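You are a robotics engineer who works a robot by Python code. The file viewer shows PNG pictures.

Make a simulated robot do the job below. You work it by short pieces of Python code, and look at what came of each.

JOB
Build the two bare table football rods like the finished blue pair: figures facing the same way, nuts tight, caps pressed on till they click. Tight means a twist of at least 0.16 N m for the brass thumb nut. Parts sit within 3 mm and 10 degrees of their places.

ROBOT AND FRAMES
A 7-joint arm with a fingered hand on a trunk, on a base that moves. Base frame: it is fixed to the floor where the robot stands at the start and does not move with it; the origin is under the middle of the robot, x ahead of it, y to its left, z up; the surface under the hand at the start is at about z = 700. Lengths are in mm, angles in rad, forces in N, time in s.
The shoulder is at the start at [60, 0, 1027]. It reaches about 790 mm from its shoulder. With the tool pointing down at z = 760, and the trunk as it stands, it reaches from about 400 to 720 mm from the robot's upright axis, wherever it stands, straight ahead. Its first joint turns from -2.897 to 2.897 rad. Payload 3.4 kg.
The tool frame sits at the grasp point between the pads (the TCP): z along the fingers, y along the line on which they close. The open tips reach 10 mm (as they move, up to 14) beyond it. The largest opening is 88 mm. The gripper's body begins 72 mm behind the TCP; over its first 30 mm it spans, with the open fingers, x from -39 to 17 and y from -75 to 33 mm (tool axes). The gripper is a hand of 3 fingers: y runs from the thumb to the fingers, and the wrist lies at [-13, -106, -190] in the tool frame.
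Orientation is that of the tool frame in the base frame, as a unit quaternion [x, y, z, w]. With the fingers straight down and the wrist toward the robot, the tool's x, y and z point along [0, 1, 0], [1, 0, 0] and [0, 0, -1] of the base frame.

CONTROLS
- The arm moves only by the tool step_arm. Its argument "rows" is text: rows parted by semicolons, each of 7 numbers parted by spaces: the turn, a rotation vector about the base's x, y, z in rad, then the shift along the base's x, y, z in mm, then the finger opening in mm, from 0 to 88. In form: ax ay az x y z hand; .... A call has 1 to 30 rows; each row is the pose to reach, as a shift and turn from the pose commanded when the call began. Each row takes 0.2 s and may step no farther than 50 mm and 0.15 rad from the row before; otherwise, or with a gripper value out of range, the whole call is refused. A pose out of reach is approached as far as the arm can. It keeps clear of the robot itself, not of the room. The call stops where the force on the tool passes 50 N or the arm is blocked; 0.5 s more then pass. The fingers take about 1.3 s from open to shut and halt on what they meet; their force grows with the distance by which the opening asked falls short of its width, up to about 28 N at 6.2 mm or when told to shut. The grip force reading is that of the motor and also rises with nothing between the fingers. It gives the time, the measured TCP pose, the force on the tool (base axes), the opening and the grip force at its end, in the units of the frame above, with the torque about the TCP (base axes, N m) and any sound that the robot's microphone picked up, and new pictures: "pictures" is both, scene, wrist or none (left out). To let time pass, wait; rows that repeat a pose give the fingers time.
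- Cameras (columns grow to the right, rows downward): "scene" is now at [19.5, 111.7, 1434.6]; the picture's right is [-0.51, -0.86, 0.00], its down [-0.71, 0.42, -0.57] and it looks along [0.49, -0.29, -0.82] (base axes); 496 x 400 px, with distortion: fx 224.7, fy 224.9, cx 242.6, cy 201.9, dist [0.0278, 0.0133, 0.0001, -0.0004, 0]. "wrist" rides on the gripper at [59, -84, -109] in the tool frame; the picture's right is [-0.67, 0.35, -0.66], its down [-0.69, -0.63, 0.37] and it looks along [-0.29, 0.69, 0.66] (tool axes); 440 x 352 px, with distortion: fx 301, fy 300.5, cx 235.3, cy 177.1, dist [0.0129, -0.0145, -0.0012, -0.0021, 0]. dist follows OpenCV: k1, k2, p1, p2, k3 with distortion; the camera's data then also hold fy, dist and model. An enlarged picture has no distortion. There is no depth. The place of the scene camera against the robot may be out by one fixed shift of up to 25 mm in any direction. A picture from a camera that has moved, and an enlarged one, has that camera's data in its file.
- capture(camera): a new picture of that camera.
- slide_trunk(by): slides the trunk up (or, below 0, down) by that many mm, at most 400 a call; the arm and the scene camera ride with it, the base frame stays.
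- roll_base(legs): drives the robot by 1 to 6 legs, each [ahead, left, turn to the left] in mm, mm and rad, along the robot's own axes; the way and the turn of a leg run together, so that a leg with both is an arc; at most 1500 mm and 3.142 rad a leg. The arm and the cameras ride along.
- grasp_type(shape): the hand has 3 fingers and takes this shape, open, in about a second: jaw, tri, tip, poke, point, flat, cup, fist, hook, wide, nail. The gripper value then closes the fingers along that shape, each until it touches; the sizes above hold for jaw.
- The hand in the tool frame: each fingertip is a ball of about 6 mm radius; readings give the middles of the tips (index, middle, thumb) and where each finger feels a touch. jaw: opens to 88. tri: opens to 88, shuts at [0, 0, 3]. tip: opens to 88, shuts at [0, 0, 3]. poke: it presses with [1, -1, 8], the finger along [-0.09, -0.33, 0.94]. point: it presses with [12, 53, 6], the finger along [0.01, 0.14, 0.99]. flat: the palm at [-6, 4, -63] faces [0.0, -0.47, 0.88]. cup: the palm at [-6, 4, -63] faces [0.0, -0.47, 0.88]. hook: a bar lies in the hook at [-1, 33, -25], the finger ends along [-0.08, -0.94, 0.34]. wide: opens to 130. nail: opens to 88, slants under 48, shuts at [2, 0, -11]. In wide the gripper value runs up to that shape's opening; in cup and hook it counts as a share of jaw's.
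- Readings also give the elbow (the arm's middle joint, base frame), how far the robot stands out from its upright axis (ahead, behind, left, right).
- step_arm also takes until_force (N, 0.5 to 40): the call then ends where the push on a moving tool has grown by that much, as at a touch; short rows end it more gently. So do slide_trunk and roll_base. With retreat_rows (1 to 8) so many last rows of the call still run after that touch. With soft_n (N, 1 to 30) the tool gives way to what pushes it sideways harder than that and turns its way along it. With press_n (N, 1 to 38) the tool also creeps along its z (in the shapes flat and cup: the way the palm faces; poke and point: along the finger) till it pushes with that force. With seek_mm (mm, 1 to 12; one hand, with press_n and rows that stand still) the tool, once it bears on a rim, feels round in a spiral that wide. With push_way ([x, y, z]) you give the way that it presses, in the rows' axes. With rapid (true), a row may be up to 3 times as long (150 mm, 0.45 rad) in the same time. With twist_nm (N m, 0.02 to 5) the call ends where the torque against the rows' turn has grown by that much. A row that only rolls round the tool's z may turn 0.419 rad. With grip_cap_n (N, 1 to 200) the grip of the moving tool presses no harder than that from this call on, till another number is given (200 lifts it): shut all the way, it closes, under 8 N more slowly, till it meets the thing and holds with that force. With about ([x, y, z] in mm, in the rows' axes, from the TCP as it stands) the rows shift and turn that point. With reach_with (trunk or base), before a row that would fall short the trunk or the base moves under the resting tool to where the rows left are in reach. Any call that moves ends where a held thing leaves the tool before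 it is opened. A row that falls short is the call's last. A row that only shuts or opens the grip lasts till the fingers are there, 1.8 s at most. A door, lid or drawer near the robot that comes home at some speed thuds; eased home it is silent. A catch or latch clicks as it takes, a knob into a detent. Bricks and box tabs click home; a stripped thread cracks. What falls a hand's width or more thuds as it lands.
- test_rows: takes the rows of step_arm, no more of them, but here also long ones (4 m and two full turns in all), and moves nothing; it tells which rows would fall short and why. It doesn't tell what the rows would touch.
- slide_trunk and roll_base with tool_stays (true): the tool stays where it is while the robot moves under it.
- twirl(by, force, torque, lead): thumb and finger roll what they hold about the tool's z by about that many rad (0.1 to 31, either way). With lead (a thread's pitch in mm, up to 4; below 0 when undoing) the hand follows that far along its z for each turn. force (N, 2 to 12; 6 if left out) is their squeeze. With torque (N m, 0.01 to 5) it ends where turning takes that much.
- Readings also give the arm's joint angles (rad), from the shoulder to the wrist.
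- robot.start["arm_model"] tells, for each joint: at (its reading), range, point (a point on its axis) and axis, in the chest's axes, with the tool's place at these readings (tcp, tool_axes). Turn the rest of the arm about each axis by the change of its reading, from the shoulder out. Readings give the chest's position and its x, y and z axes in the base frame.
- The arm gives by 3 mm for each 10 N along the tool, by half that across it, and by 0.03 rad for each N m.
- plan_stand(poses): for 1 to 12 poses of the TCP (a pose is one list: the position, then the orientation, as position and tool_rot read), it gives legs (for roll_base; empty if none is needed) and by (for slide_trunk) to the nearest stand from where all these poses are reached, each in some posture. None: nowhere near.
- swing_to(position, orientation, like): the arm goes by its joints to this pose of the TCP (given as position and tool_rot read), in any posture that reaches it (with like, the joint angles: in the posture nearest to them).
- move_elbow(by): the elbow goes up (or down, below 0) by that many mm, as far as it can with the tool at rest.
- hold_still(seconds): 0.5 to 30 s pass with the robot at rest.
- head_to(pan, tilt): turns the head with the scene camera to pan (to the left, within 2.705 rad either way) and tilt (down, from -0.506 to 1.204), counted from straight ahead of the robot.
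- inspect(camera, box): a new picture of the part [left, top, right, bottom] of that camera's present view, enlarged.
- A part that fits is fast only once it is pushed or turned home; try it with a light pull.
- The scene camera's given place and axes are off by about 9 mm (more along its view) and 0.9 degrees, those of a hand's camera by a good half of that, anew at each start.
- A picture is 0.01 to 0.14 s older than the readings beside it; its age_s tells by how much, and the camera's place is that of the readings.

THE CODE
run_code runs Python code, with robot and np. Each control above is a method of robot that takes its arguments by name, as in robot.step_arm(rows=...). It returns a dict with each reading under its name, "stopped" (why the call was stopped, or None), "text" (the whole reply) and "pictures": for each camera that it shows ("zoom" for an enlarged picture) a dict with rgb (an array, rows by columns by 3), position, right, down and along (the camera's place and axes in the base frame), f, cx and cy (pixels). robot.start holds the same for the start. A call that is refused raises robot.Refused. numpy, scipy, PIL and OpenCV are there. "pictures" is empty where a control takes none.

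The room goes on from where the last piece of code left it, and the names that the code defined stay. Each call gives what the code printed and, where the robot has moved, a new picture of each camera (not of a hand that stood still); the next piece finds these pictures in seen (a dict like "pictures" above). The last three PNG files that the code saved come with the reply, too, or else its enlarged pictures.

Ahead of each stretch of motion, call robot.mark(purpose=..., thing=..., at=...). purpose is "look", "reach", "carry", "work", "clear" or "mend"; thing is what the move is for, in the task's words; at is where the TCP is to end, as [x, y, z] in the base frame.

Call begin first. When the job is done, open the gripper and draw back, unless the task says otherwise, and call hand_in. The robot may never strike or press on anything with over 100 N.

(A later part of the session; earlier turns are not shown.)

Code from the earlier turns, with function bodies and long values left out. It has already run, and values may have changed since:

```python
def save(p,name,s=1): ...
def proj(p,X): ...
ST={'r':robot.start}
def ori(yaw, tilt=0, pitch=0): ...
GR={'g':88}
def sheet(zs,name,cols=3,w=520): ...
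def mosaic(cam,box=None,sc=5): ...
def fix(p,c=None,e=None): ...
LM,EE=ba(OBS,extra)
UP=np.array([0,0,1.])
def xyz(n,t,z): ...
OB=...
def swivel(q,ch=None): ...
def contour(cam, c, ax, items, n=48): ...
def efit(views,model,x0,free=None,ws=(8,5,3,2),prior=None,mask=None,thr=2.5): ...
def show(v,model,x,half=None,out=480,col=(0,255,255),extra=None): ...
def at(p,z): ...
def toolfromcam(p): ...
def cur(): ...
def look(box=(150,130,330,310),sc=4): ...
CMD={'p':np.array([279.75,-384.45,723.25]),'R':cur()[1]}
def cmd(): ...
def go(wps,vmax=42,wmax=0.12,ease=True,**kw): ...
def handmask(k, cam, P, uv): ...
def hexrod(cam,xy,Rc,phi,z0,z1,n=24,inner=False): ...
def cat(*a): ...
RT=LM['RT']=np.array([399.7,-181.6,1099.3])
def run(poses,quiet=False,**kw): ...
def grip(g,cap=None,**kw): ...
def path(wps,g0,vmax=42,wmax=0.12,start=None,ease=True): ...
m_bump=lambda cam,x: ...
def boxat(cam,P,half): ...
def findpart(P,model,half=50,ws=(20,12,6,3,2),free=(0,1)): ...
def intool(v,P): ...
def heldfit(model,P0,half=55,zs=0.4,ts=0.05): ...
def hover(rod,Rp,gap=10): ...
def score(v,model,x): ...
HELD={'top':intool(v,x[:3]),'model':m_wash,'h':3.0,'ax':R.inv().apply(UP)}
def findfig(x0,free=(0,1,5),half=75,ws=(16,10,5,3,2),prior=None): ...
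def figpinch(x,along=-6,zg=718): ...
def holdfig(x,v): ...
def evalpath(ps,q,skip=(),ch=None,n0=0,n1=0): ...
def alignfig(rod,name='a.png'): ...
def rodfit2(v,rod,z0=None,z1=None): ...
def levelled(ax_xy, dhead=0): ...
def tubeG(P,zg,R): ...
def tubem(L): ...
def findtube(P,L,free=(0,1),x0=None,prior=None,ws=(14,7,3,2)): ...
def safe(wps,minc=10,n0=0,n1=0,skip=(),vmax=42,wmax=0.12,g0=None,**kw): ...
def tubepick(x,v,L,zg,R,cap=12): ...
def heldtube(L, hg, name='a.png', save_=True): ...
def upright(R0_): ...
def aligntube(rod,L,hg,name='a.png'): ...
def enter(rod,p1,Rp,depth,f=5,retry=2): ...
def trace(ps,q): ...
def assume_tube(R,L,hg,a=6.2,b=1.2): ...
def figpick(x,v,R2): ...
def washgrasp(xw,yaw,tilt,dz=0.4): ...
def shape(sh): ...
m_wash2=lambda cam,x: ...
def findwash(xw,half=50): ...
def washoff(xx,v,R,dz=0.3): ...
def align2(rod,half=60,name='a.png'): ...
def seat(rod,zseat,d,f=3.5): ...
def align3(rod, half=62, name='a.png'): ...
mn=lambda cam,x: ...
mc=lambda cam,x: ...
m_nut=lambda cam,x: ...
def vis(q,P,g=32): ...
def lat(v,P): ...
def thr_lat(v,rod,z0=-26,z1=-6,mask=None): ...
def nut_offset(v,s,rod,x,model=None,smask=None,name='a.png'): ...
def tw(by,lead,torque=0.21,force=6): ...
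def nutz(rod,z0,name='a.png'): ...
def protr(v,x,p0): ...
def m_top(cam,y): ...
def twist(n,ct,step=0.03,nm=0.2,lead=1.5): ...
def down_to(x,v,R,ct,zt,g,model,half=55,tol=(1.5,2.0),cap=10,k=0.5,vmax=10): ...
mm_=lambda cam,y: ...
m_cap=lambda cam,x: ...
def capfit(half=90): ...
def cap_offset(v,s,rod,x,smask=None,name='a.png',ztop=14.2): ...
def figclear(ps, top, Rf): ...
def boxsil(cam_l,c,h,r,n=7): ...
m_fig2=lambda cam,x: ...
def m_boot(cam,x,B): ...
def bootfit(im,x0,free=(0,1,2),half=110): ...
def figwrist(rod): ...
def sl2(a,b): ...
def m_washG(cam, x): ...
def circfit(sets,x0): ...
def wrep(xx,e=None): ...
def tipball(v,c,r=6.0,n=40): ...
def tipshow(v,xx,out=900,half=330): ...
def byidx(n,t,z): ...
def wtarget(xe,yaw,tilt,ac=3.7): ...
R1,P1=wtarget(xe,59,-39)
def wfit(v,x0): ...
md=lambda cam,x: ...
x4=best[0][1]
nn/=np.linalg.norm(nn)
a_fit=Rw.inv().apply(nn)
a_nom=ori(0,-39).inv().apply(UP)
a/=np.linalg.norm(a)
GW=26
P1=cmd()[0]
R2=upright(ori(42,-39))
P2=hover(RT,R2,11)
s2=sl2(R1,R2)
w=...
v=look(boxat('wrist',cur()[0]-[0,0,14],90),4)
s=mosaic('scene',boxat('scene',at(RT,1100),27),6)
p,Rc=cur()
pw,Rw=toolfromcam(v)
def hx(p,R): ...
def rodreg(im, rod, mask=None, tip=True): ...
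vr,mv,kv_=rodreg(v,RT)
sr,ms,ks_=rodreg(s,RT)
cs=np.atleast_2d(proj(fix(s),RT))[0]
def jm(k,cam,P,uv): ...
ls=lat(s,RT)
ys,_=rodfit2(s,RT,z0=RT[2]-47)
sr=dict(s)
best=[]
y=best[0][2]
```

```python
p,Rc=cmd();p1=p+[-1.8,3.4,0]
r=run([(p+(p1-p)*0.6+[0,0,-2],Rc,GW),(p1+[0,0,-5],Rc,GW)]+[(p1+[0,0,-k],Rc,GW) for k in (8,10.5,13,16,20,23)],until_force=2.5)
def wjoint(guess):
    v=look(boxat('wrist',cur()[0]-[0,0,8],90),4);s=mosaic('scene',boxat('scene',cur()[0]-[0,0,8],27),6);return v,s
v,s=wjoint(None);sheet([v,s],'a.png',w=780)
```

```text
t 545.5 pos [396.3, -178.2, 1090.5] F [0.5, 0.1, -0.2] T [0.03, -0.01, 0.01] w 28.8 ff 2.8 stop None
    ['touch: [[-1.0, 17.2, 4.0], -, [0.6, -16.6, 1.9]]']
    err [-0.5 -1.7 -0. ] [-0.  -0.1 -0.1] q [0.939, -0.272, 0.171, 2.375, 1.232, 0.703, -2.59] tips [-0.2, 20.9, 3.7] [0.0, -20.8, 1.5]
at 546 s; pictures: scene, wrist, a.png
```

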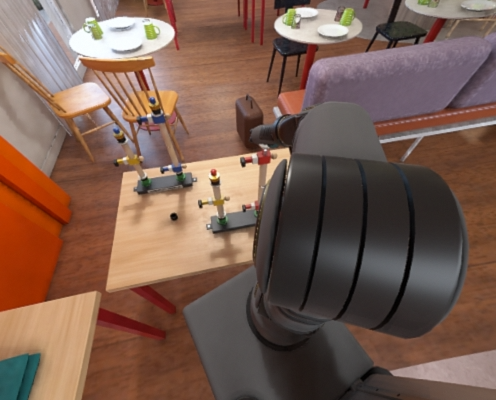

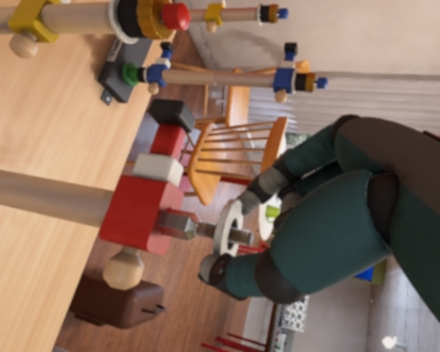

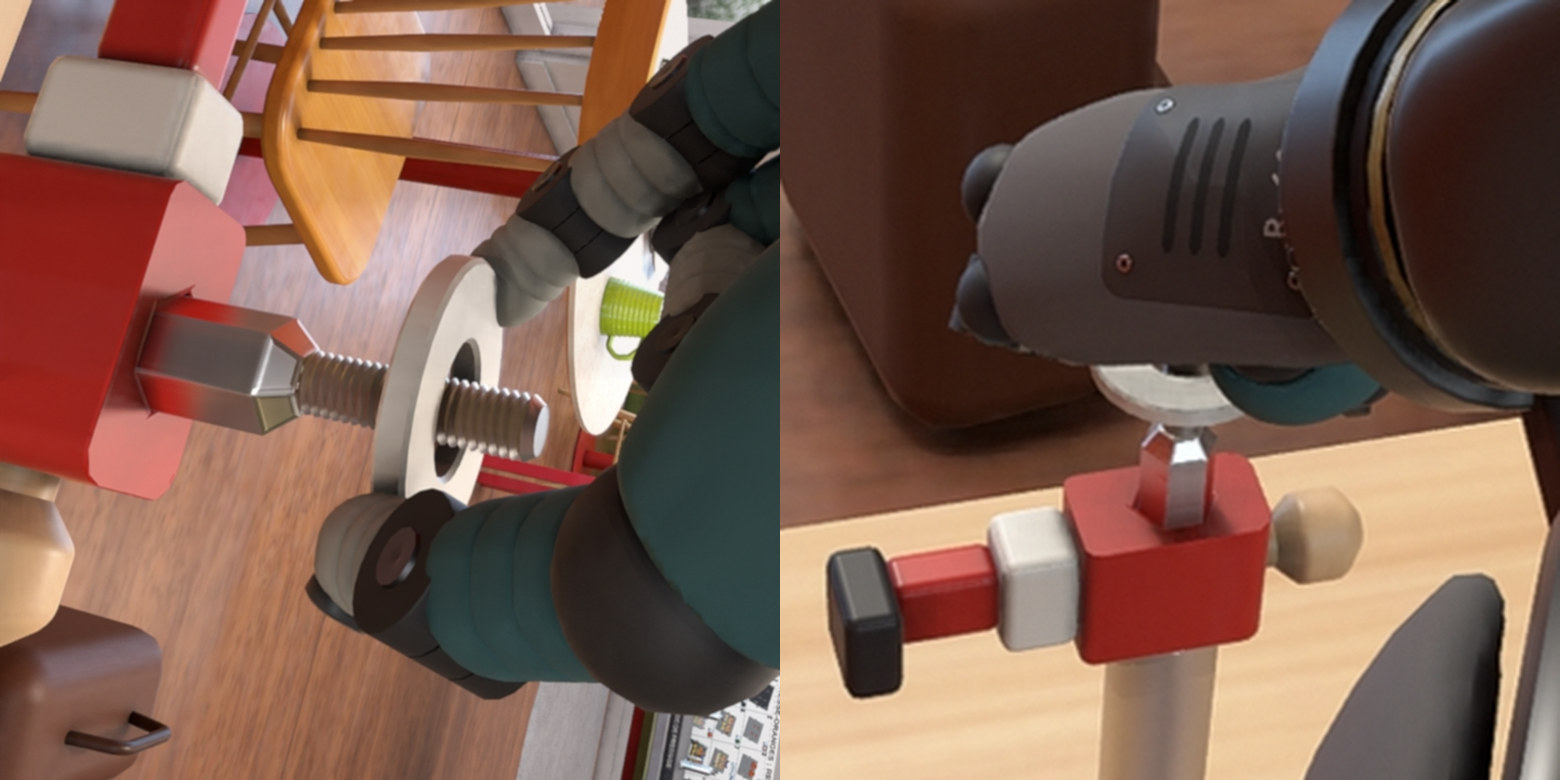

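```python
p,Rc=cmd();z0=cur()[0][2]
r=run([(p+[0,0,z-z0],Rc,GW) for z in (1086,1081,1077,1074,1071.5,1069,1066.5,1064,1062,1060.5)],until_force=2.5)
v,s=wjoint(None);sheet([v,s],'a.png',w=780)
```

```text
t 547.9 pos [396.6, -178.4, 1059.7] F [0.8, 0.0, 0.1] T [0.0, -0.01, -0.01] w 29.4 ff 3.1 stop None
    ['touch: [[0.2, 17.5, 2.9], -, [-0.5, -16.8, 1.6]]']
    err [ 0.5 -1.5 -0.8] [-0.  -0.2 -0.1] q [0.913, -0.204, 0.154, 2.428, 1.361, 0.653, -2.763] tips [-0.7, 20.8, 3.1] [-0.6, -21.8, 3.3]
at 548 s; pictures: scene, wrist, a.png
```

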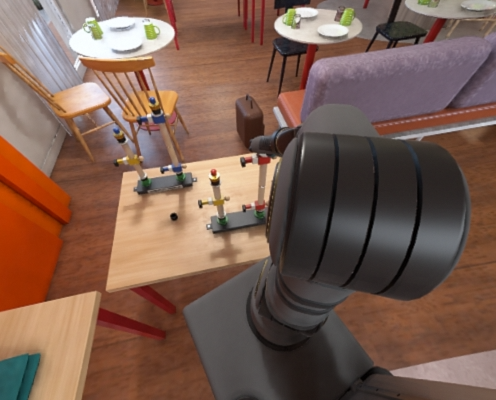

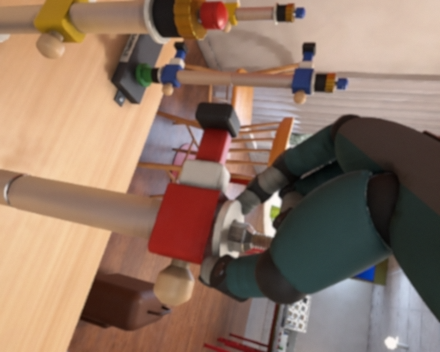

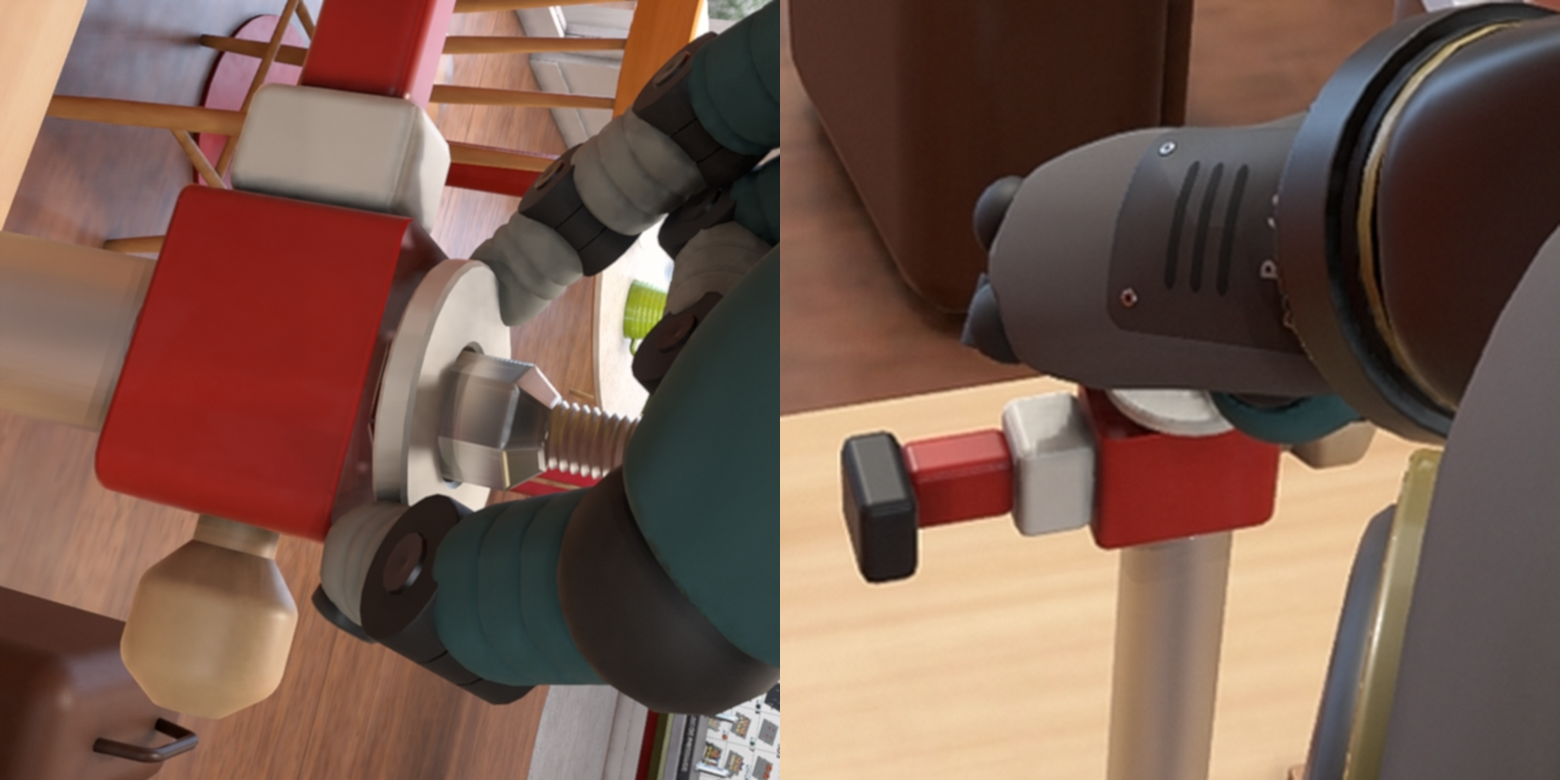

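```python
OB['washT']=(at(RT,1052),at(RT,1053),18)
p0,Rc=cmd();q0=np.array(ST['r']['joint angles']);up=-Rc.apply([0,0,1])
CB=np.array([-1.3,-0.5,0])
for y1,t1 in ((10,0),(25,0),(40,0),(55,0),(70,0)):
    R1=ori(y1,t1);P1=at(LM['A']-R1.apply(CB),712.5);sl=sl2(Rc,R1)
    for f in (0.5,0.9):
        w=[(p0+up*6+[0,0,22],Rc,46),(xyz(445,-36,1125),sl(0.1*f),46),(xyz(530,10,1120),sl(0.6*f),46),(xyz(560,200,1010),sl(f),46),(at(P1,830),R1,46),(at(P1,750),R1,46),(P1,R1,46)]
        ps=path(w,46);q1,c_,mm,me,dq=evalpath(ps,q0,n0=4)
        print('pick',y1,f,len(ps),c_,'m %.2f e %.1f dq %.2f sw %.0f'%(mm,me,dq,swivel(q1)),q1.round(2).tolist())
        if mm<0.08 or c_<15: continue
        for y2 in (-30,10):
            R2=ori(y2);P2=at(RT,RT[2]+22);s2=sl2(R1,R2)
            w=[(P1+[0,0,50],R1,0),(xyz(545,200,1000),s2(0.2),0),(xyz(505,50,1135),s2(0.55),0),(P2+xyz(25,28,20),s2(0.9),0),(P2,R2,0)]
            ps=path(w,28,start=(P1,R1));ps=[(a,b,28) for a,b,c_ in ps];q2,c_,mm,me,dq=evalpath(ps,q1,n1=3)
            print('    place',y2,len(ps),c_,'m %.2f e %.1f dq %.2f sw %.0f'%(mm,me,dq,swivel(q2)),q2.round(2).tolist(),'vis',vis(q2,at(RT,1105)))
```

```text
pick 10 0.5 21 13.2 m 0.14 e 0.0 dq 0.28 sw -3 [-0.17, 1.25, 0.05, 1.43, 0.24, -0.18, -0.26]
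pick 10 0.9 22 13.2 m 0.14 e 0.0 dq 0.29 sw 1 [-0.22, 1.25, -0.02, 1.43, 0.06, -0.17, -0.02]
pick 25 0.5 21 -5.6 m 0.14 e 0.0 dq 0.24 sw -23 [0.15, 1.31, 0.38, 1.39, 0.26, -0.11, -0.85]
pick 25 0.9 21 -5.6 m 0.14 e 0.0 dq 0.30 sw -23 [0.14, 1.31, 0.37, 1.39, 0.19, -0.11, -0.77]
pick 40 0.5 21 -22.1 m 0.14 e 0.0 dq 0.22 sw -31 [0.26, 1.38, 0.49, 1.3, 0.36, 0.08, -1.31]
pick 40 0.9 21 -22.3 m 0.14 e 0.0 dq 0.26 sw -31 [0.26, 1.38, 0.5, 1.3, 0.35, 0.08, -1.3]
pick 55 0.5 21 -32.6 m 0.14 e 0.0 dq 0.20 sw -29 [0.24, 1.43, 0.46, 1.16, 0.43, 0.34, -1.58]
pick 55 0.9 21 -32.5 m 0.14 e 0.0 dq 0.24 sw -29 [0.24, 1.43, 0.46, 1.16, 0.43, 0.34, -1.58]
pick 70 0.5 21 -33.6 m 0.14 e 0.0 dq 0.19 sw -25 [0.19, 1.5, 0.41, 0.95, 0.4, 0.62, -1.72]
pick 70 0.9 22 -33.0 m 0.14 e 0.0 dq 0.22 sw -25 [0.18, 1.5, 0.4, 0.95, 0.42, 0.62, -1.73]
at 548 s; pictures: none, as the robot has not moved
```

```python
for y1,t1 in ((-5,0),(-20,0),(-35,0),(-50,0),(-25,-20)):
    R1=ori(y1,t1);P1=at(LM['A']-R1.apply(CB),712.5);sl=sl2(Rc,R1)
    for f in (0.6,1.0):
        w=[(p0+up*6+[0,0,22],Rc,46),(xyz(445,-36,1125),sl(0.1*f),46),(xyz(530,10,1120),sl(0.6*f),46),(xyz(560,200,1010),sl(f),46),(at(P1,830),R1,46),(at(P1,750),R1,46),(P1,R1,46)]
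        ps=path(w,46);q1,c_,mm,me,dq=evalpath(ps,q0,n0=4)
        print('pick',y1,t1,f,len(ps),c_,'m %.2f e %.1f dq %.2f sw %.0f'%(mm,me,dq,swivel(q1)),q1.round(2).tolist())
        if mm<0.08 or c_<15: continue
        for y2 in (-40,-15):
            R2=ori(y2,t1);P2=at(RT,RT[2]+22);s2=sl2(R1,R2)
            w=[(P1+[0,0,50],R1,0),(xyz(545,200,1000),s2(0.2),0),(xyz(505,50,1135),s2(0.55),0),(P2+xyz(25,28,20),s2(0.9),0),(P2,R2,0)]
            ps=path(w,28,start=(P1,R1));ps=[(a,b,28) for a,b,c_ in ps];q2,c_,mm,me,dq=evalpath(ps,q1,n1=3)
            print('    place',y2,len(ps),c_,'m %.2f e %.1f dq %.2f sw %.0f'%(mm,me,dq,swivel(q2)),q2.round(2).tolist(),'vis',vis(q2,at(RT,1105)))
```

```text
pick -5 0 0.6 21 38.3 m 0.14 e 0.0 dq 0.34 sw 23 [-0.56, 1.3, -0.38, 1.41, 0.06, -0.1, 0.59]
    place -40 19 40.1 m 0.45 e 0.0 dq 0.13 sw -8 [-0.09, -0.27, -0.47, 2.12, -0.47, 0.68, 0.57] vis (-3, 48)
    place -15 19 40.1 m 0.48 e 0.0 dq 0.13 sw -5 [0.26, -0.21, -0.32, 2.09, 0.21, 0.65, -0.46] vis (3, 48)
pick -5 0 1.0 23 26.6 m 0.14 e 0.0 dq 0.34 sw 28 [-0.61, 1.32, -0.44, 1.41, -0.31, -0.1, 1.02]
    place -40 19 40.1 m 0.45 e 0.0 dq 0.14 sw -2 [0.29, -0.24, -0.15, 2.12, -0.31, 0.65, 0.44] vis (-3, 48)
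    place -15 19 40.1 m 0.48 e 0.0 dq 0.15 sw 0 [0.64, -0.2, 0.02, 2.09, 0.35, 0.67, -0.57] vis (3, 48)
pick -20 0 0.6 22 41.3 m 0.14 e 0.0 dq 0.43 sw 32 [-0.7, 1.37, -0.51, 1.35, -0.45, 0.1, 1.48]
    place -40 19 47.8 m 0.45 e 0.0 dq 0.14 sw -6 [0.05, -0.25, -0.36, 2.12, -0.41, 0.67, 0.52] vis (-3, 48)
    place -15 19 43.4 m 0.48 e 0.0 dq 0.17 sw -4 [0.3, -0.21, -0.29, 2.09, 0.23, 0.65, -0.47] vis (3, 48)
pick -20 0 1.0 24 20.9 m 0.14 e 0.0 dq 0.43 sw 15 [-0.51, 1.3, -0.25, 1.35, -1.34, 0.23, 2.13]
    place -40 19 47.8 m 0.45 e 0.0 dq 0.15 sw 1 [0.53, -0.23, 0.07, 2.12, -0.21, 0.64, 0.37] vis (-5, 11)
    place -15 19 43.4 m 0.48 e 0.0 dq 0.23 sw 2 [0.76, -0.2, 0.13, 2.09, 0.39, 0.68, -0.6] vis (2, 8)
pick -35 0 0.6 22 34.1 m 0.14 e 0.0 dq 0.59 sw 3 [-0.41, 1.33, -0.05, 1.23, -1.19, 0.53, 2.06]
    place -40 19 48.2 m 0.45 e 0.0 dq 0.13 sw -0 [0.43, -0.23, -0.02, 2.12, -0.25, 0.64, 0.4] vis (-3, 48)
    place -15 19 43.7 m 0.48 e 0.0 dq 0.30 sw -1 [0.57, -0.2, -0.04, 2.09, 0.33, 0.67, -0.55] vis (3, 48)
pick -35 0 1.0 25 17.6 m 0.14 e 0.0 dq 0.48 sw -19 [-0.17, 1.36, 0.31, 1.23, -1.57, 0.73, 2.13]
    place -40 19 48.2 m 0.45 e 0.0 dq 0.18 sw 6 [0.89, -0.25, 0.38, 2.11, -0.05, 0.63, 0.24] vis (-20, 9)
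    place -15 19 43.7 m 0.48 e 0.0 dq 0.37 sw 6 [1.05, -0.22, 0.38, 2.09, 0.49, 0.7, -0.67] vis (-10, 8)
pick -50 0 0.6 23 27.2 m 0.14 e 0.0 dq 0.91 sw -22 [-0.19, 1.44, 0.36, 1.06, -1.41, 0.92, 2.15]
    place -40 19 48.6 m 0.45 e 0.0 dq 0.25 sw 6 [0.84, -0.25, 0.34, 2.11, -0.08, 0.63, 0.26] vis (-18, 9)
    place -15 19 44.0 m 0.48 e 0.0 dq 0.43 sw 4 [0.95, -0.21, 0.29, 2.09, 0.45, 0.69, -0.65] vis (-6, 8)
pick -50 0 1.0 27 16.3 m 0.00 e 41.4 dq 0.37 sw 38 [2.39, -1.47, 2.52, 1.06, -0.05, 0.59, 1.63]
pick -25 -20 0.6 21 48.2 m 0.14 e 0.0 dq 0.76 sw -19 [-0.28, 1.5, 0.31, 0.93, -1.39, 0.96, 1.59]
    place -40 19 47.8 m 0.52 e 0.0 dq 0.12 sw 3 [0.61, -0.15, 0.34, 2.05, -0.66, 0.84, 0.67] vis (-30, 9)
    place -15 19 43.4 m 0.41 e 0.0 dq 0.23 sw 4 [0.65, -0.26, 0.23, 2.16, -0.24, 0.55, -0.11] vis (-20, 11)
pick -25 -20 1.0 24 21.9 m 0.00 e 64.7 dq 0.59 sw 35 [2.41, -1.47, 2.57, 0.95, -0.24, 0.66, 1.23]
at 548 s; pictures: none, as the robot has not moved
```

```python
R1=ori(-8);P1=at(LM['A']-R1.apply(CB),712.5);sl=sl2(Rc,R1);f=0.6
robot.mark(purpose='clear',thing='washer on the tall rod',at=[float(v_) for v_ in xyz(445,-36,1125)])
grip(46,quiet=True,cap=10)
robot.mark(purpose='reach',thing='rubber bumper',at=[float(v_) for v_ in P1])
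w=[(p0+up*6+[0,0,22],Rc,46),(xyz(445,-36,1125),sl(0.1*f),46),(xyz(530,10,1120),sl(0.6*f),46),(xyz(560,200,1010),sl(f),46),(at(P1,830),R1,46),(at(P1,752),R1,46)]
r=safe(w,n0=4)
shape('jaw')
x,v=findpart(LM['A'],m_bump,55,ws=(20,10,5,2));print(intool(v,x[:3]))
s=mosaic('scene',boxat('scene',at(RT,1060),30),6)
sheet([show(v,m_bump,x,out=700,half=200),s],'a.png',w=700)
```

```text
plan: rows 20 clear 51.8 margin 0.14 err 0.0 dq 0.36 sw 25 [-0.62, 1.19, -0.43, 1.5, -0.03, -0.04, 0.73]
t 554.3 pos [583.5, 116.5, 749.5] F [0.3, -0.5, -0.2] T [0.0, 0.0, 0.0] w 46.2 ff 0.0 stop None
    err [ 0.7 -1.9 -3.2] [-0.3 -0.1 -0.1] q [-0.614, 1.199, -0.435, 1.497, -0.054, -0.044, 0.754] tips [-0.3, 28.9, 3.0] [-0.5, -30.2, 2.6]
jaw [[4.8, 48.8, 2.2], [-9.0, 44.4, 4.1], [0.1, -49.4, 1.2]]
found [582.7 116.5 717.6] shift [ 0.8 -0.5  0. ] (0.45, 128, 138)
[ 0.6 -0.2 30.8]
at 555 s; pictures: scene, wrist, a.png
```

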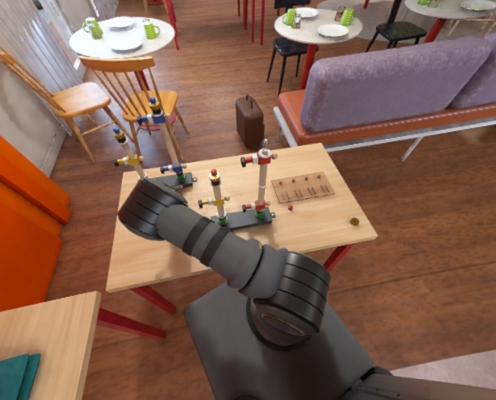

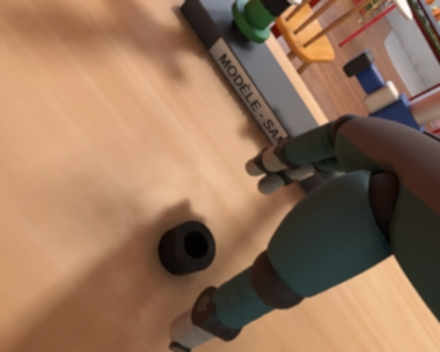

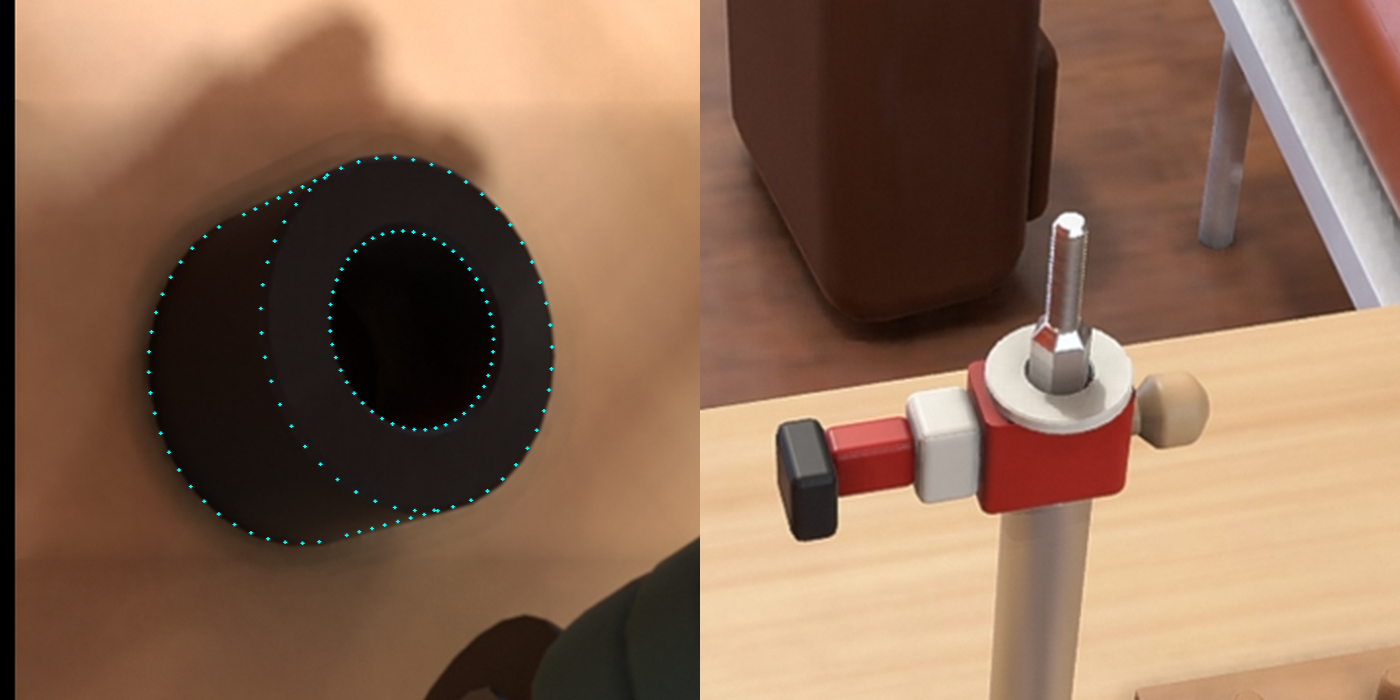

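```python
pw,Rw=toolfromcam(v);p,Rc=cmd();e=cur()[0]-p;T=p+(x[:3]-Rw.apply(CB)-pw)+0.5*e;T[2]=715.3
r=go([(at(T,735),R1,56),(T,R1,44)],vmax=8)
x,v=findpart(x[:3],m_bump,55,ws=(12,6,3,2));c=intool(v,x[:3]);print(c);dd=c[:2]-CB[:2]
if np.abs(dd).max()<4:
    if abs(dd[0])>2 or abs(dd[1])>2.5: run([(cmd()[0]+R1.apply([dd[0],dd[1],0])*0.85,R1,44)])
    r=grip(0,cap=10);print(r['fingertips'])
    xh,vh=heldfit(m_bump,x[:3],ts=0.02);save(show(vh,m_bump,xh,out=600,half=230),'a.png')
```

```text
t 557.7 pos [584.1, 117.0, 713.7] F [0.6, -0.7, 0.2] T [0.0, 0.01, -0.05] w 43.0 ff 0.1 stop None
    err [ 0.7 -1.9 -1. ] [-0.3  0.  -0.1] q [-0.616, 1.318, -0.442, 1.41, -0.021, -0.061, 0.771] tips [5.0, 28.3, 2.6] [0.1, -28.4, 3.2]
found [583.8 115.5 717.6] shift [ 1.1 -1.1  0. ] (0.49, 97, 138)
[-1.5  0.  -2.6]
t 559.4 pos [583.9, 117.4, 714.3] F [0.4, 0.8, 0.0] T [-0.02, 0.03, -0.04] w 22.0 ff 7.5 stop None
    ['mean force: [0.05, 0.11, -0.02]', 'touch: [[3.4, 11.9, 3.5], [-6.6, 11.9, 3.1], [-0.2, -14.0, 1.9]]']
    err [ 0.6 -0.9 -1. ] [-0.3  0.  -0.2] q [-0.618, 1.319, -0.443, 1.407, -0.019, -0.059, 0.773] tips [5.1, 16.1, 2.5] [-0.1, -19.1, 2.2]
[[5.1, 16.1, 2.5], [-8.6, 16.3, 3.0], [-0.1, -19.1, 2.2]]
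held [584.5 117.  718.3] tilt [0.2 0.1] (0.27, 83, 144) tool [-1.6  0.7 -3.9]
at 559 s; pictures: scene, wrist, a.png
```

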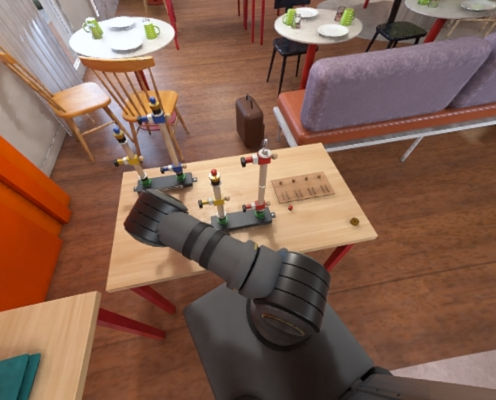

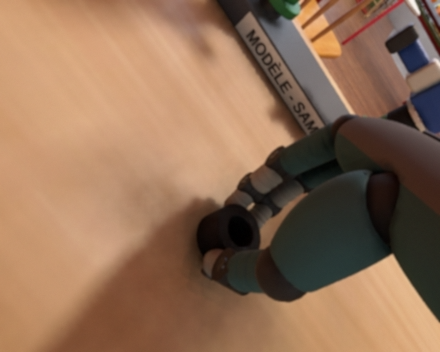

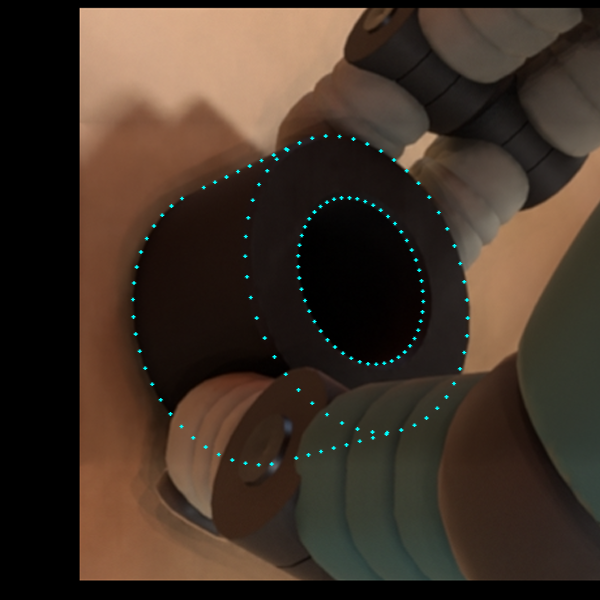

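```python
HELD.clear();HELD.update(top=np.array([-1.4,0.0,-3.9]),ax=np.array([0,0,-1.]),h=17.5,model=m_bump)
P1=cmd()[0];R2=ori(-15);P2=hover(RT,R2,12);s2=sl2(R1,R2)
robot.mark(purpose='carry',thing='rubber bumper onto the tall rod',at=[float(v_) for v_ in at(RT,1054+13.6)])
w=[(P1+[0,0,50],R1,0),(xyz(545,200,1000),s2(0.2),0),(xyz(505,50,1135),s2(0.55),0),(P2+xyz(25,28,18),s2(0.9),0),(P2,R2,0)]
r=safe(w,n0=2,n1=3,g0=28)
def upview(model,rod,sm=None):
    v=look(boxat('wrist',cur()[0]-[0,0,25],100),4);s=mosaic('scene',boxat('scene',cur()[0]-[0,0,20],30),6)
    pw,Rw=toolfromcam(v);P0=pw+Rw.apply(HELD['top'])
    x,e=efit([v],model,[*P0,0,0],ws=(8,4,2),mask=handmask,prior=lambda x:np.r_[(x[:3]-P0)/[1,1,0.2],x[3:]/0.03]);print('part',x[:3],np.degrees(x[3:]),e,'tool',intool(v,x[:3]));return x,v,s
x,v,s=upview(m_bump,RT)
sheet([show(v,m_bump,x,out=780,half=400,extra=np.array([RT])),show(s,m_bump,x,out=780,half=170,extra=np.array([RT]))],'a.png',w=780)
```

```text
plan: rows 19 clear 45.5 margin 0.49 err 0.0 dq 0.13 sw -5 [0.27, -0.21, -0.31, 2.07, 0.21, 0.67, -0.46]
t 564.5 pos [401.1, -181.8, 1125.1] F [-0.5, -0.9, 0.2] T [0.0, 0.0, 0.01] w 19.9 ff 7.2 stop None
    ['touch: [[4.6, 12.1, 4.0], [-8.0, 12.3, 3.6], [-0.7, -15.5, 3.1]]']
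    err [ 1.3 -0.9  0.4] [0.1 0.2 0.1] q [0.26, -0.208, -0.316, 2.065, 0.211, 0.674, -0.454] tips [4.1, 15.5, 4.2] [-0.4, -19.2, 2.8]
part [ 401.4 -183.  1129.3] [0.9 0.3] (0.41, 83, 146) tool [-2.4  0.3 -3.8]
at 564 s; pictures: scene, wrist, a.png
```

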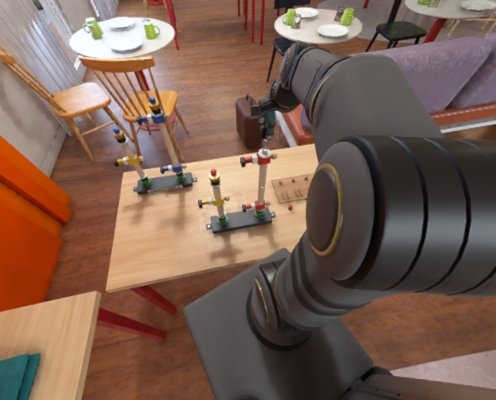

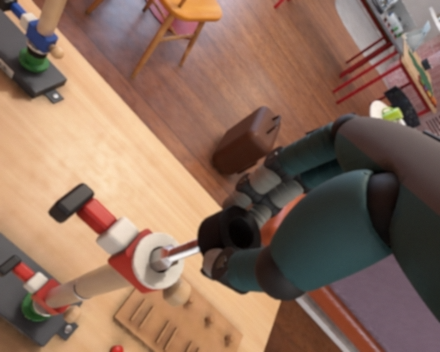

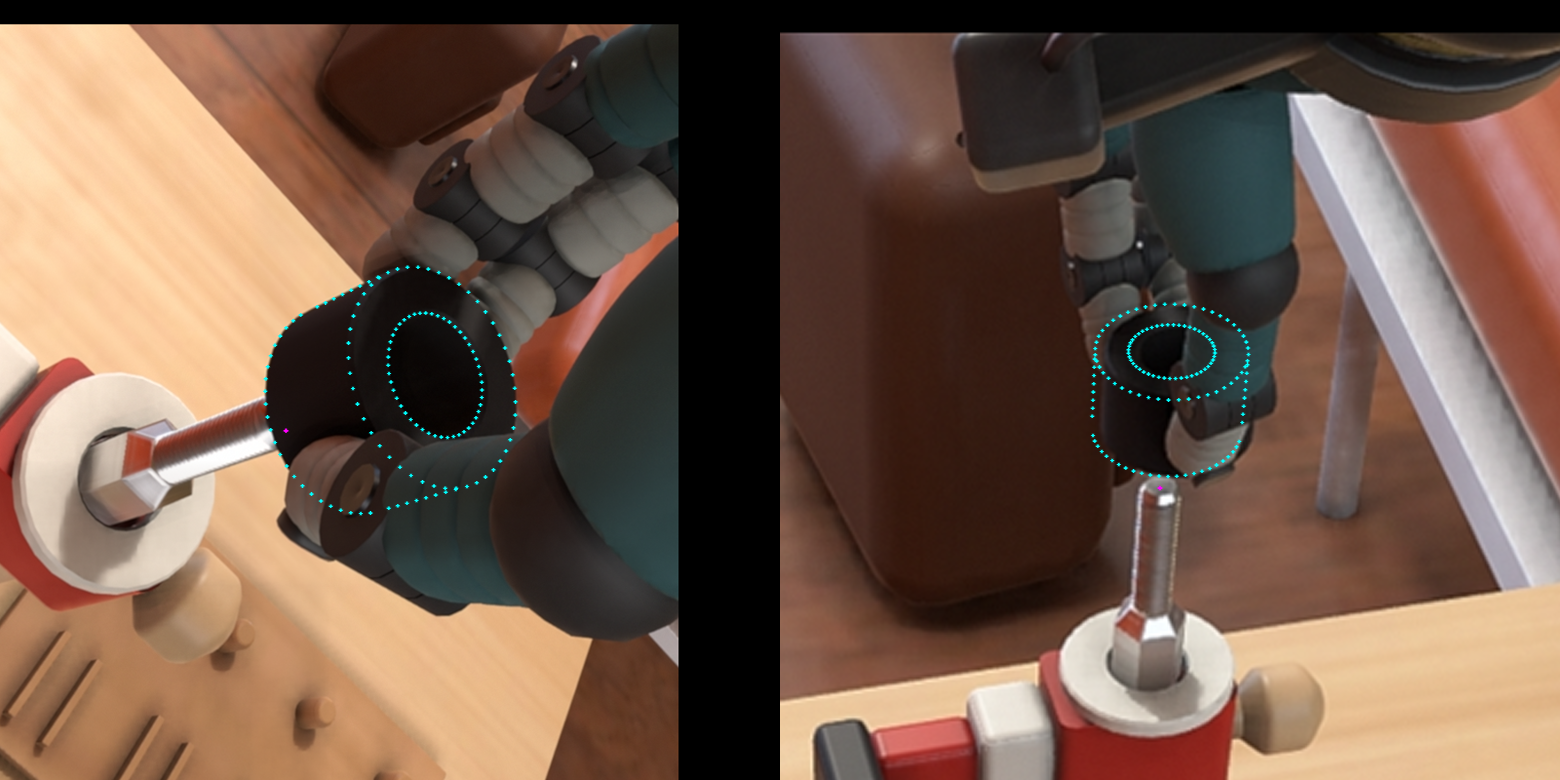

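```python
p,Rc=cmd();p1=p+[-0.7,2.1,0];off=13.6;zs=1054.0
ps=[(p+(p1-p)*0.6+[0,0,-2.5],Rc,0),(p1+[0,0,-7],Rc,0)]+[(at(p1,z+off),Rc,0) for z in (1100,1095,1090,1085,1080,1076,1072.5,1069.5,1066.5,1063.5,1060.5,1058,1056,1054,1052,1050)]
r=run(ps,until_force=4);print('bottom z',cur()[0][2]-off)
v=look(boxat('wrist',cur()[0]-[0,0,10],90),4);s=mosaic('scene',boxat('scene',cur()[0]-[0,0,10],27),6);sheet([v,s],'a.png',w=780)
```

```text
t 567.7 pos [399.9, -179.2, 1078.5] F [1.8, 1.2, -1.0] T [0.01, -0.02, 0.02] w 20.9 ff 9.1 stop stopped in row 14: the force on the tool changed by as much as was asked; the commanded pose now lies on the row's line, as far along as the tool got
    ['touch: [[3.9, 11.1, 2.7], [-8.5, 11.6, 2.5], [-0.8, -14.7, 2.9]]']
    err [ 0.9 -1.2  0. ] [0.1 0.2 0.1] q [0.236, -0.168, -0.351, 2.18, 0.29, 0.527, -0.546] tips [5.1, 14.8, 3.1] [1.0, -18.2, 3.3]
bottom z 1064.4830369736487
at 568 s; pictures: scene, wrist, a.png
```

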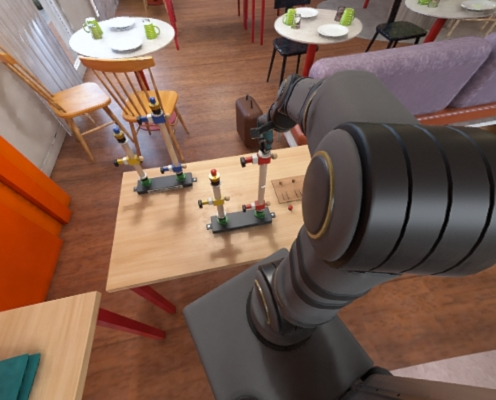

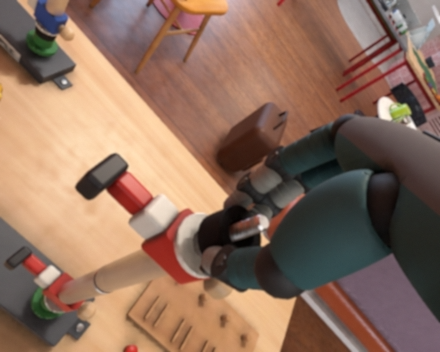

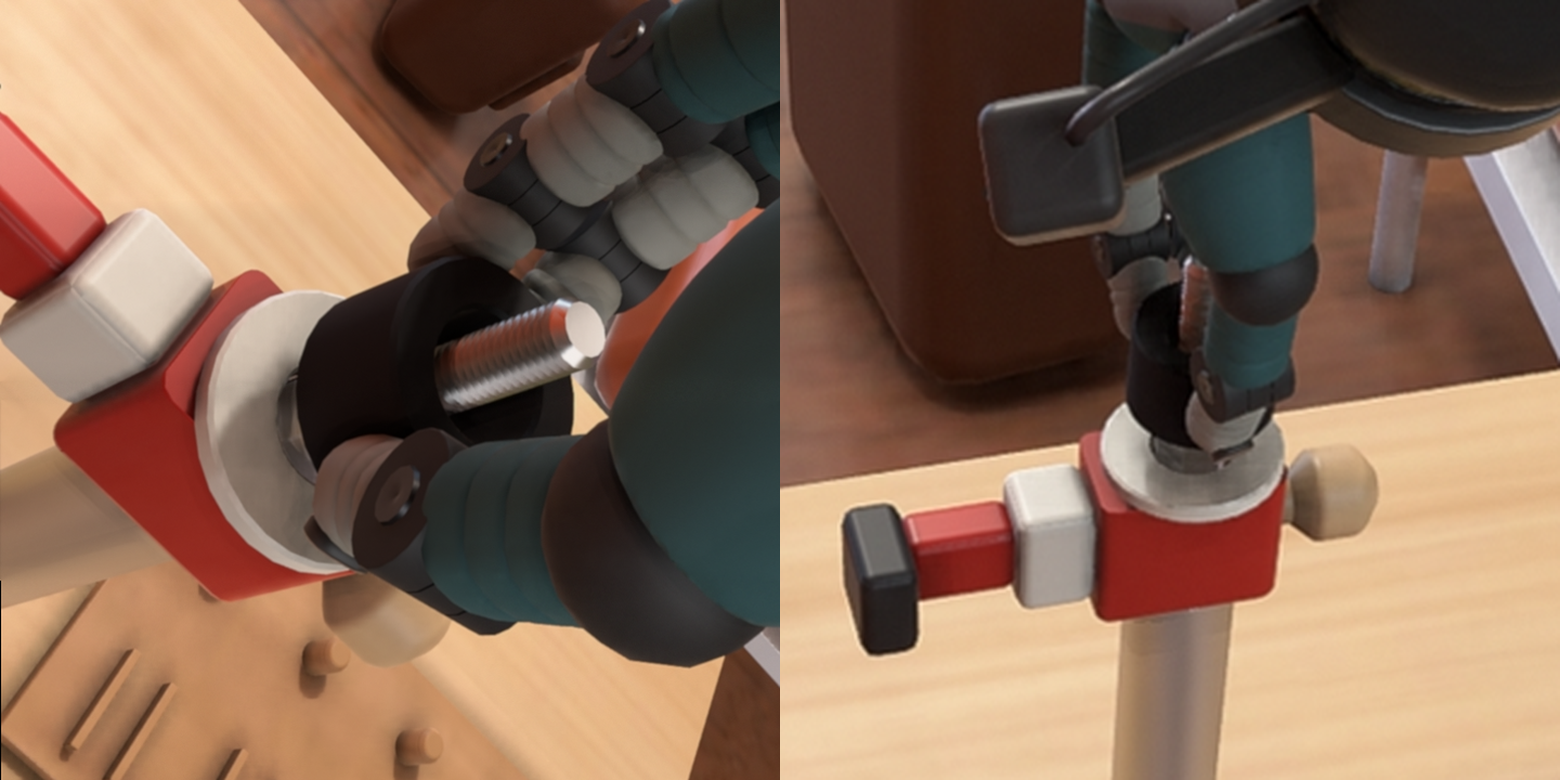

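```python
p,Rc=cmd();p1=p+[1.0,0.7,0]
ps=[(p1+[0,0,-0.6],Rc,0)]+[(at(p1,z+off),Rc,0) for z in (1062,1059.5,1057,1055,1053.2,1051.5,1050)]
r=run(ps,until_force=4);print('bottom z',cur()[0][2]-off)
v=look(boxat('wrist',cur()[0]-[0,0,10],90),4);s=mosaic('scene',boxat('scene',cur()[0]-[0,0,10],27),6);sheet([v,s],'a.png',w=780)
```

```text
t 569.6 pos [401.0, -180.4, 1067.5] F [0.8, 0.5, 1.6] T [-0.03, 0.02, 0.0] w 19.8 ff 7.6 stop None
    ['touch: [[4.0, 12.1, 2.7], [-8.1, 12.0, 3.0], [-0.7, -14.2, 2.6]]']
    err [ 1.2 -2.7  3.5] [0.1 0.2 0. ] q [0.225, -0.147, -0.363, 2.199, 0.323, 0.49, -0.579] tips [5.1, 14.8, 3.1] [1.0, -18.2, 3.3]
bottom z 1053.541686504288
at 570 s; pictures: scene, wrist, a.png
```

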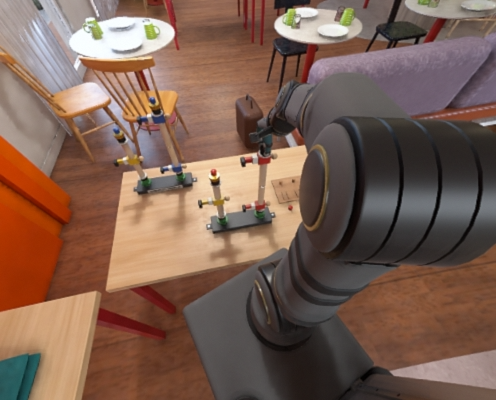

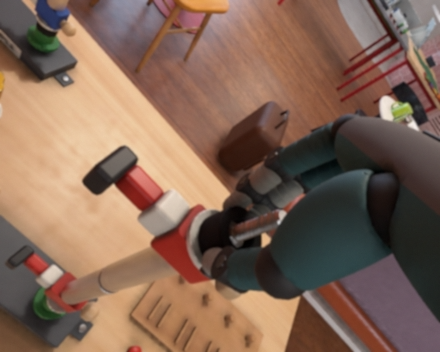

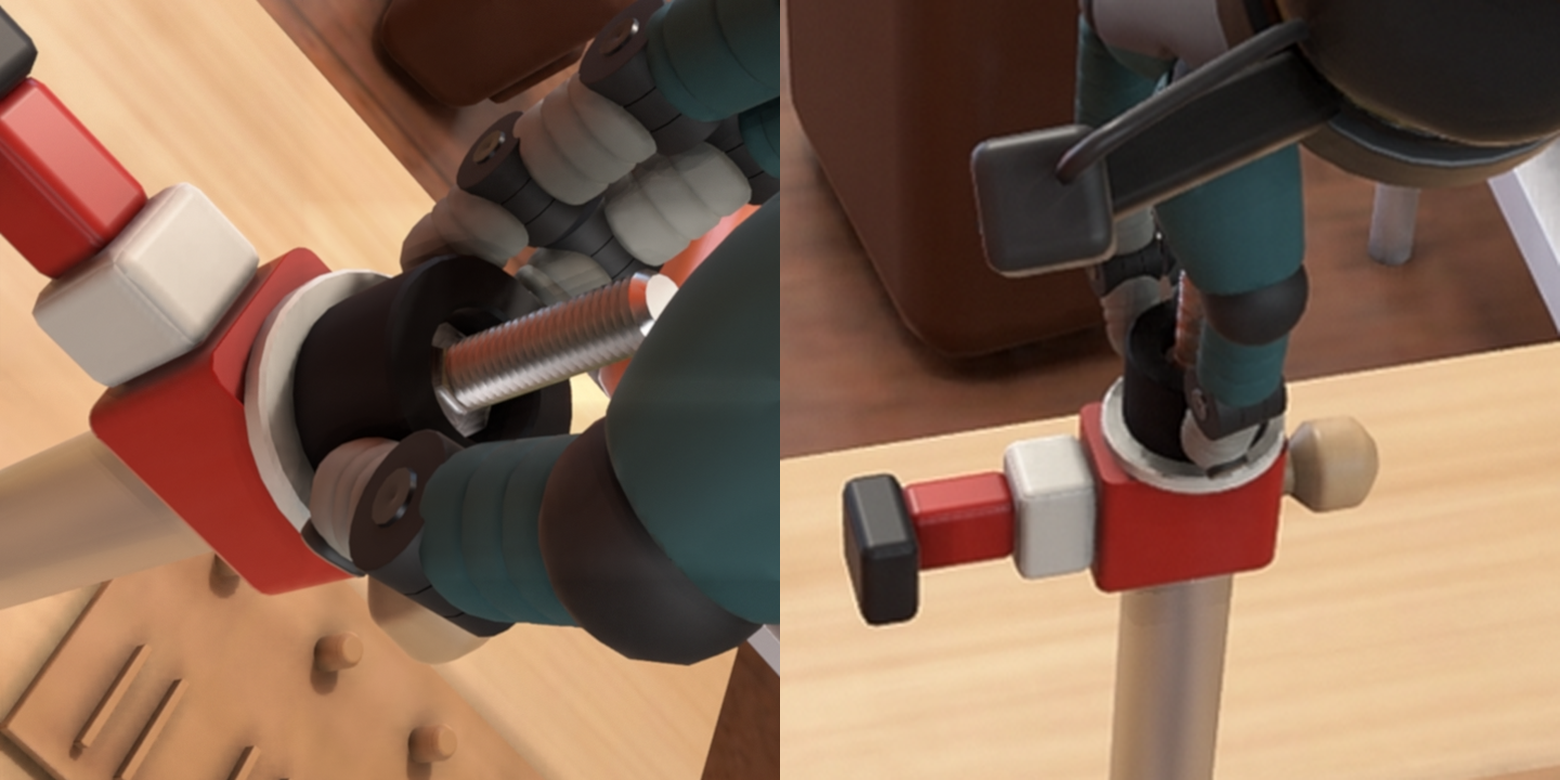

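```python
OB['bumpT']=(at(RT,1056),at(RT,1066),15)
p0,Rc=cmd();q0=np.array(ST['r']['joint angles'])
LM['n2']=np.array([185.6,-492.3,712.3])
for y1 in (-90,-60,-40,-20,0):
    R1=ori(y1);P1=at(LM['n2'],711);sl=sl2(Rc,R1)
    w=[(p0+[0,0,30],Rc,44),(xyz(445,-55,1128),sl(0.05),44),(xyz(455,-160,1120),sl(0.3),44),(xyz(385,-340,960),sl(0.8),44),(at(P1,810),R1,44),(at(P1,750),R1,44),(P1,R1,44)]
    ps=path(w,44);q1,c_,mm,me,dq=evalpath(ps,q0,n0=3)
    print('pick',y1,len(ps),c_,'m %.2f e %.1f dq %.2f sw %.0f'%(mm,me,dq,swivel(q1)),q1.round(2).tolist())
    if mm<0.08 or c_<15: continue
    for y2 in (-30,-15,0):
        R2=ori(y2);P2=at(RT,RT[2]+28);s2=sl2(R1,R2)
        w=[(P1+[0,0,50],R1,0),(xyz(385,-330,980),s2(0.25),0),(xyz(445,-150,1130),s2(0.7),0),(P2+xyz(5,-35,14),s2(0.92),0),(P2,R2,0)]
        ps=path(w,32,start=(P1,R1));ps=[(a,b,32) for a,b,c_ in ps];q2,c_,mm,me,dq=evalpath(ps,q1,n1=3)
        print('    place',y2,len(ps),c_,'m %.2f e %.1f dq %.2f sw %.0f'%(mm,me,dq,swivel(q2)),q2.round(2).tolist(),'vis',vis(q2,at(RT,1105)))
```

```text
pick -90 20 53.5 m 0.37 e 0.0 dq 0.14 sw 4 [1.22, 1.19, -0.07, 1.56, 0.54, -0.27, -0.22]
    place -30 19 49.2 m 0.47 e 0.0 dq 0.17 sw -9 [-0.04, -0.27, -0.48, 2.1, -0.26, 0.65, 0.21] vis (-3, 48)
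    place -15 19 52.4 m 0.50 e 0.0 dq 0.14 sw -4 [0.31, -0.21, -0.27, 2.07, 0.23, 0.68, -0.47] vis (3, 48)
    place 0 20 47.6 m 0.56 e 0.0 dq 0.14 sw -0 [0.69, -0.14, -0.01, 2.01, 0.55, 0.83, -0.97] vis (8, 48)
pick -60 20 59.0 m 0.37 e 0.0 dq 0.22 sw 18 [1.18, 1.24, -0.29, 1.52, 2.21, 0.45, -2.28]
    place -30 19 50.1 m 0.47 e 0.0 dq 0.20 sw -5 [0.2, -0.25, -0.28, 2.1, -0.14, 0.64, 0.11] vis (-3, 48)
    place -15 19 53.5 m 0.50 e 0.0 dq 0.18 sw -4 [0.29, -0.22, -0.29, 2.07, 0.22, 0.68, -0.46] vis (3, 48)
    place 0 19 50.1 m 0.56 e 0.0 dq 0.19 sw -3 [0.38, -0.15, -0.28, 2.01, 0.48, 0.81, -0.93] vis (8, 48)
pick -40 20 60.5 m 0.37 e 0.0 dq 0.14 sw 18 [1.27, 1.29, -0.29, 1.39, 1.78, 0.62, -2.2]
    place -30 19 50.7 m 0.47 e 0.0 dq 0.21 sw -4 [0.25, -0.25, -0.24, 2.1, -0.12, 0.64, 0.1] vis (-3, 48)
    place -15 19 53.2 m 0.50 e 0.0 dq 0.15 sw -5 [0.27, -0.22, -0.3, 2.07, 0.21, 0.68, -0.45] vis (3, 48)
    place 0 19 49.6 m 0.56 e 0.0 dq 0.12 sw -4 [0.32, -0.15, -0.34, 2.01, 0.47, 0.81, -0.92] vis (8, 48)
pick -20 20 62.0 m 0.37 e 0.0 dq 0.18 sw 22 [1.29, 1.39, -0.36, 1.18, 1.5, 0.85, -2.18]
    place -30 19 51.2 m 0.47 e 0.0 dq 0.25 sw -4 [0.27, -0.24, -0.22, 2.1, -0.11, 0.64, 0.09] vis (-3, 48)
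    place -15 19 52.6 m 0.50 e 0.0 dq 0.17 sw -5 [0.26, -0.22, -0.31, 2.07, 0.21, 0.68, -0.45] vis (3, 48)
    place 0 19 49.1 m 0.56 e 0.0 dq 0.12 sw -4 [0.28, -0.15, -0.38, 2.01, 0.46, 0.81, -0.91] vis (8, 48)
pick 0 20 63.5 m 0.37 e 0.0 dq 0.23 sw 26 [1.33, 1.54, -0.41, 0.86, 1.3, 1.1, -2.19]
    place -30 19 51.8 m 0.47 e 0.0 dq 0.31 sw -4 [0.29, -0.24, -0.21, 2.1, -0.1, 0.64, 0.08] vis (-3, 48)
    place -15 19 52.0 m 0.50 e 0.0 dq 0.23 sw -5 [0.26, -0.22, -0.32, 2.07, 0.21, 0.67, -0.45] vis (3, 48)
    place 0 19 48.5 m 0.56 e 0.0 dq 0.15 sw -4 [0.26, -0.15, -0.39, 2.01, 0.46, 0.8, -0.91] vis (8, 48)
at 570 s; pictures: none, as the robot has not moved
```

```python
R1=ori(-35);P1=at(LM['n2'],711);sl=sl2(Rc,R1)
robot.mark(purpose='clear',thing='rubber bumper on the tall rod',at=[float(v_) for v_ in xyz(445,-55,1128)])
run([(p0+[0,-0.8,2],Rc,44),(p0+[0,-0.8,2],Rc,44)],quiet=True)
robot.mark(purpose='reach',thing='brass thumb nut',at=[float(v_) for v_ in P1])
w=[(p0+[0,-1,32],Rc,44),(xyz(445,-55,1128),sl(0.05),44),(xyz(455,-160,1120),sl(0.3),44),(xyz(385,-340,960),sl(0.8),44),(at(P1,810),R1,44),(at(P1,750),R1,44)]
r=safe(w,n0=3)
shape('tip')
x,v=findpart(LM['n2'],m_nut,55,ws=(20,10,5,2));print(intool(v,x[:3]))
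s=mosaic('scene',boxat('scene',at(RT,1060),30),6)
sheet([show(v,m_nut,x,out=700,half=200),s],'a.png',w=700)
```

```text
plan: rows 19 clear 62.8 margin 0.38 err 0.0 dq 0.14 sw 19 [1.25, 1.19, -0.33, 1.44, 1.65, 0.69, -2.14]
t 575.7 pos [184.6, -493.1, 752.1] F [0.7, 0.0, -0.7] T [-0.01, 0.02, -0.02] w 42.9 ff 0.0 stop None
    err [-0.8 -0.6  2. ] [0.1 0.1 0. ] q [1.257, 1.171, -0.321, 1.45, 1.632, 0.688, -2.135] tips [5.5, 27.9, 4.6] [0.5, -28.4, 3.7]
tip [[1.0, 47.2, 2.3], [-8.0, -2.2, -36.7], [0.4, -48.6, 1.2]]
found [ 186.  -490.4  712.3] shift [0.4 1.9 0. ] (0.39, 134, 138)
[ 2.3 -0.3 39.9]
at 578 s; pictures: scene, wrist, a.png
```

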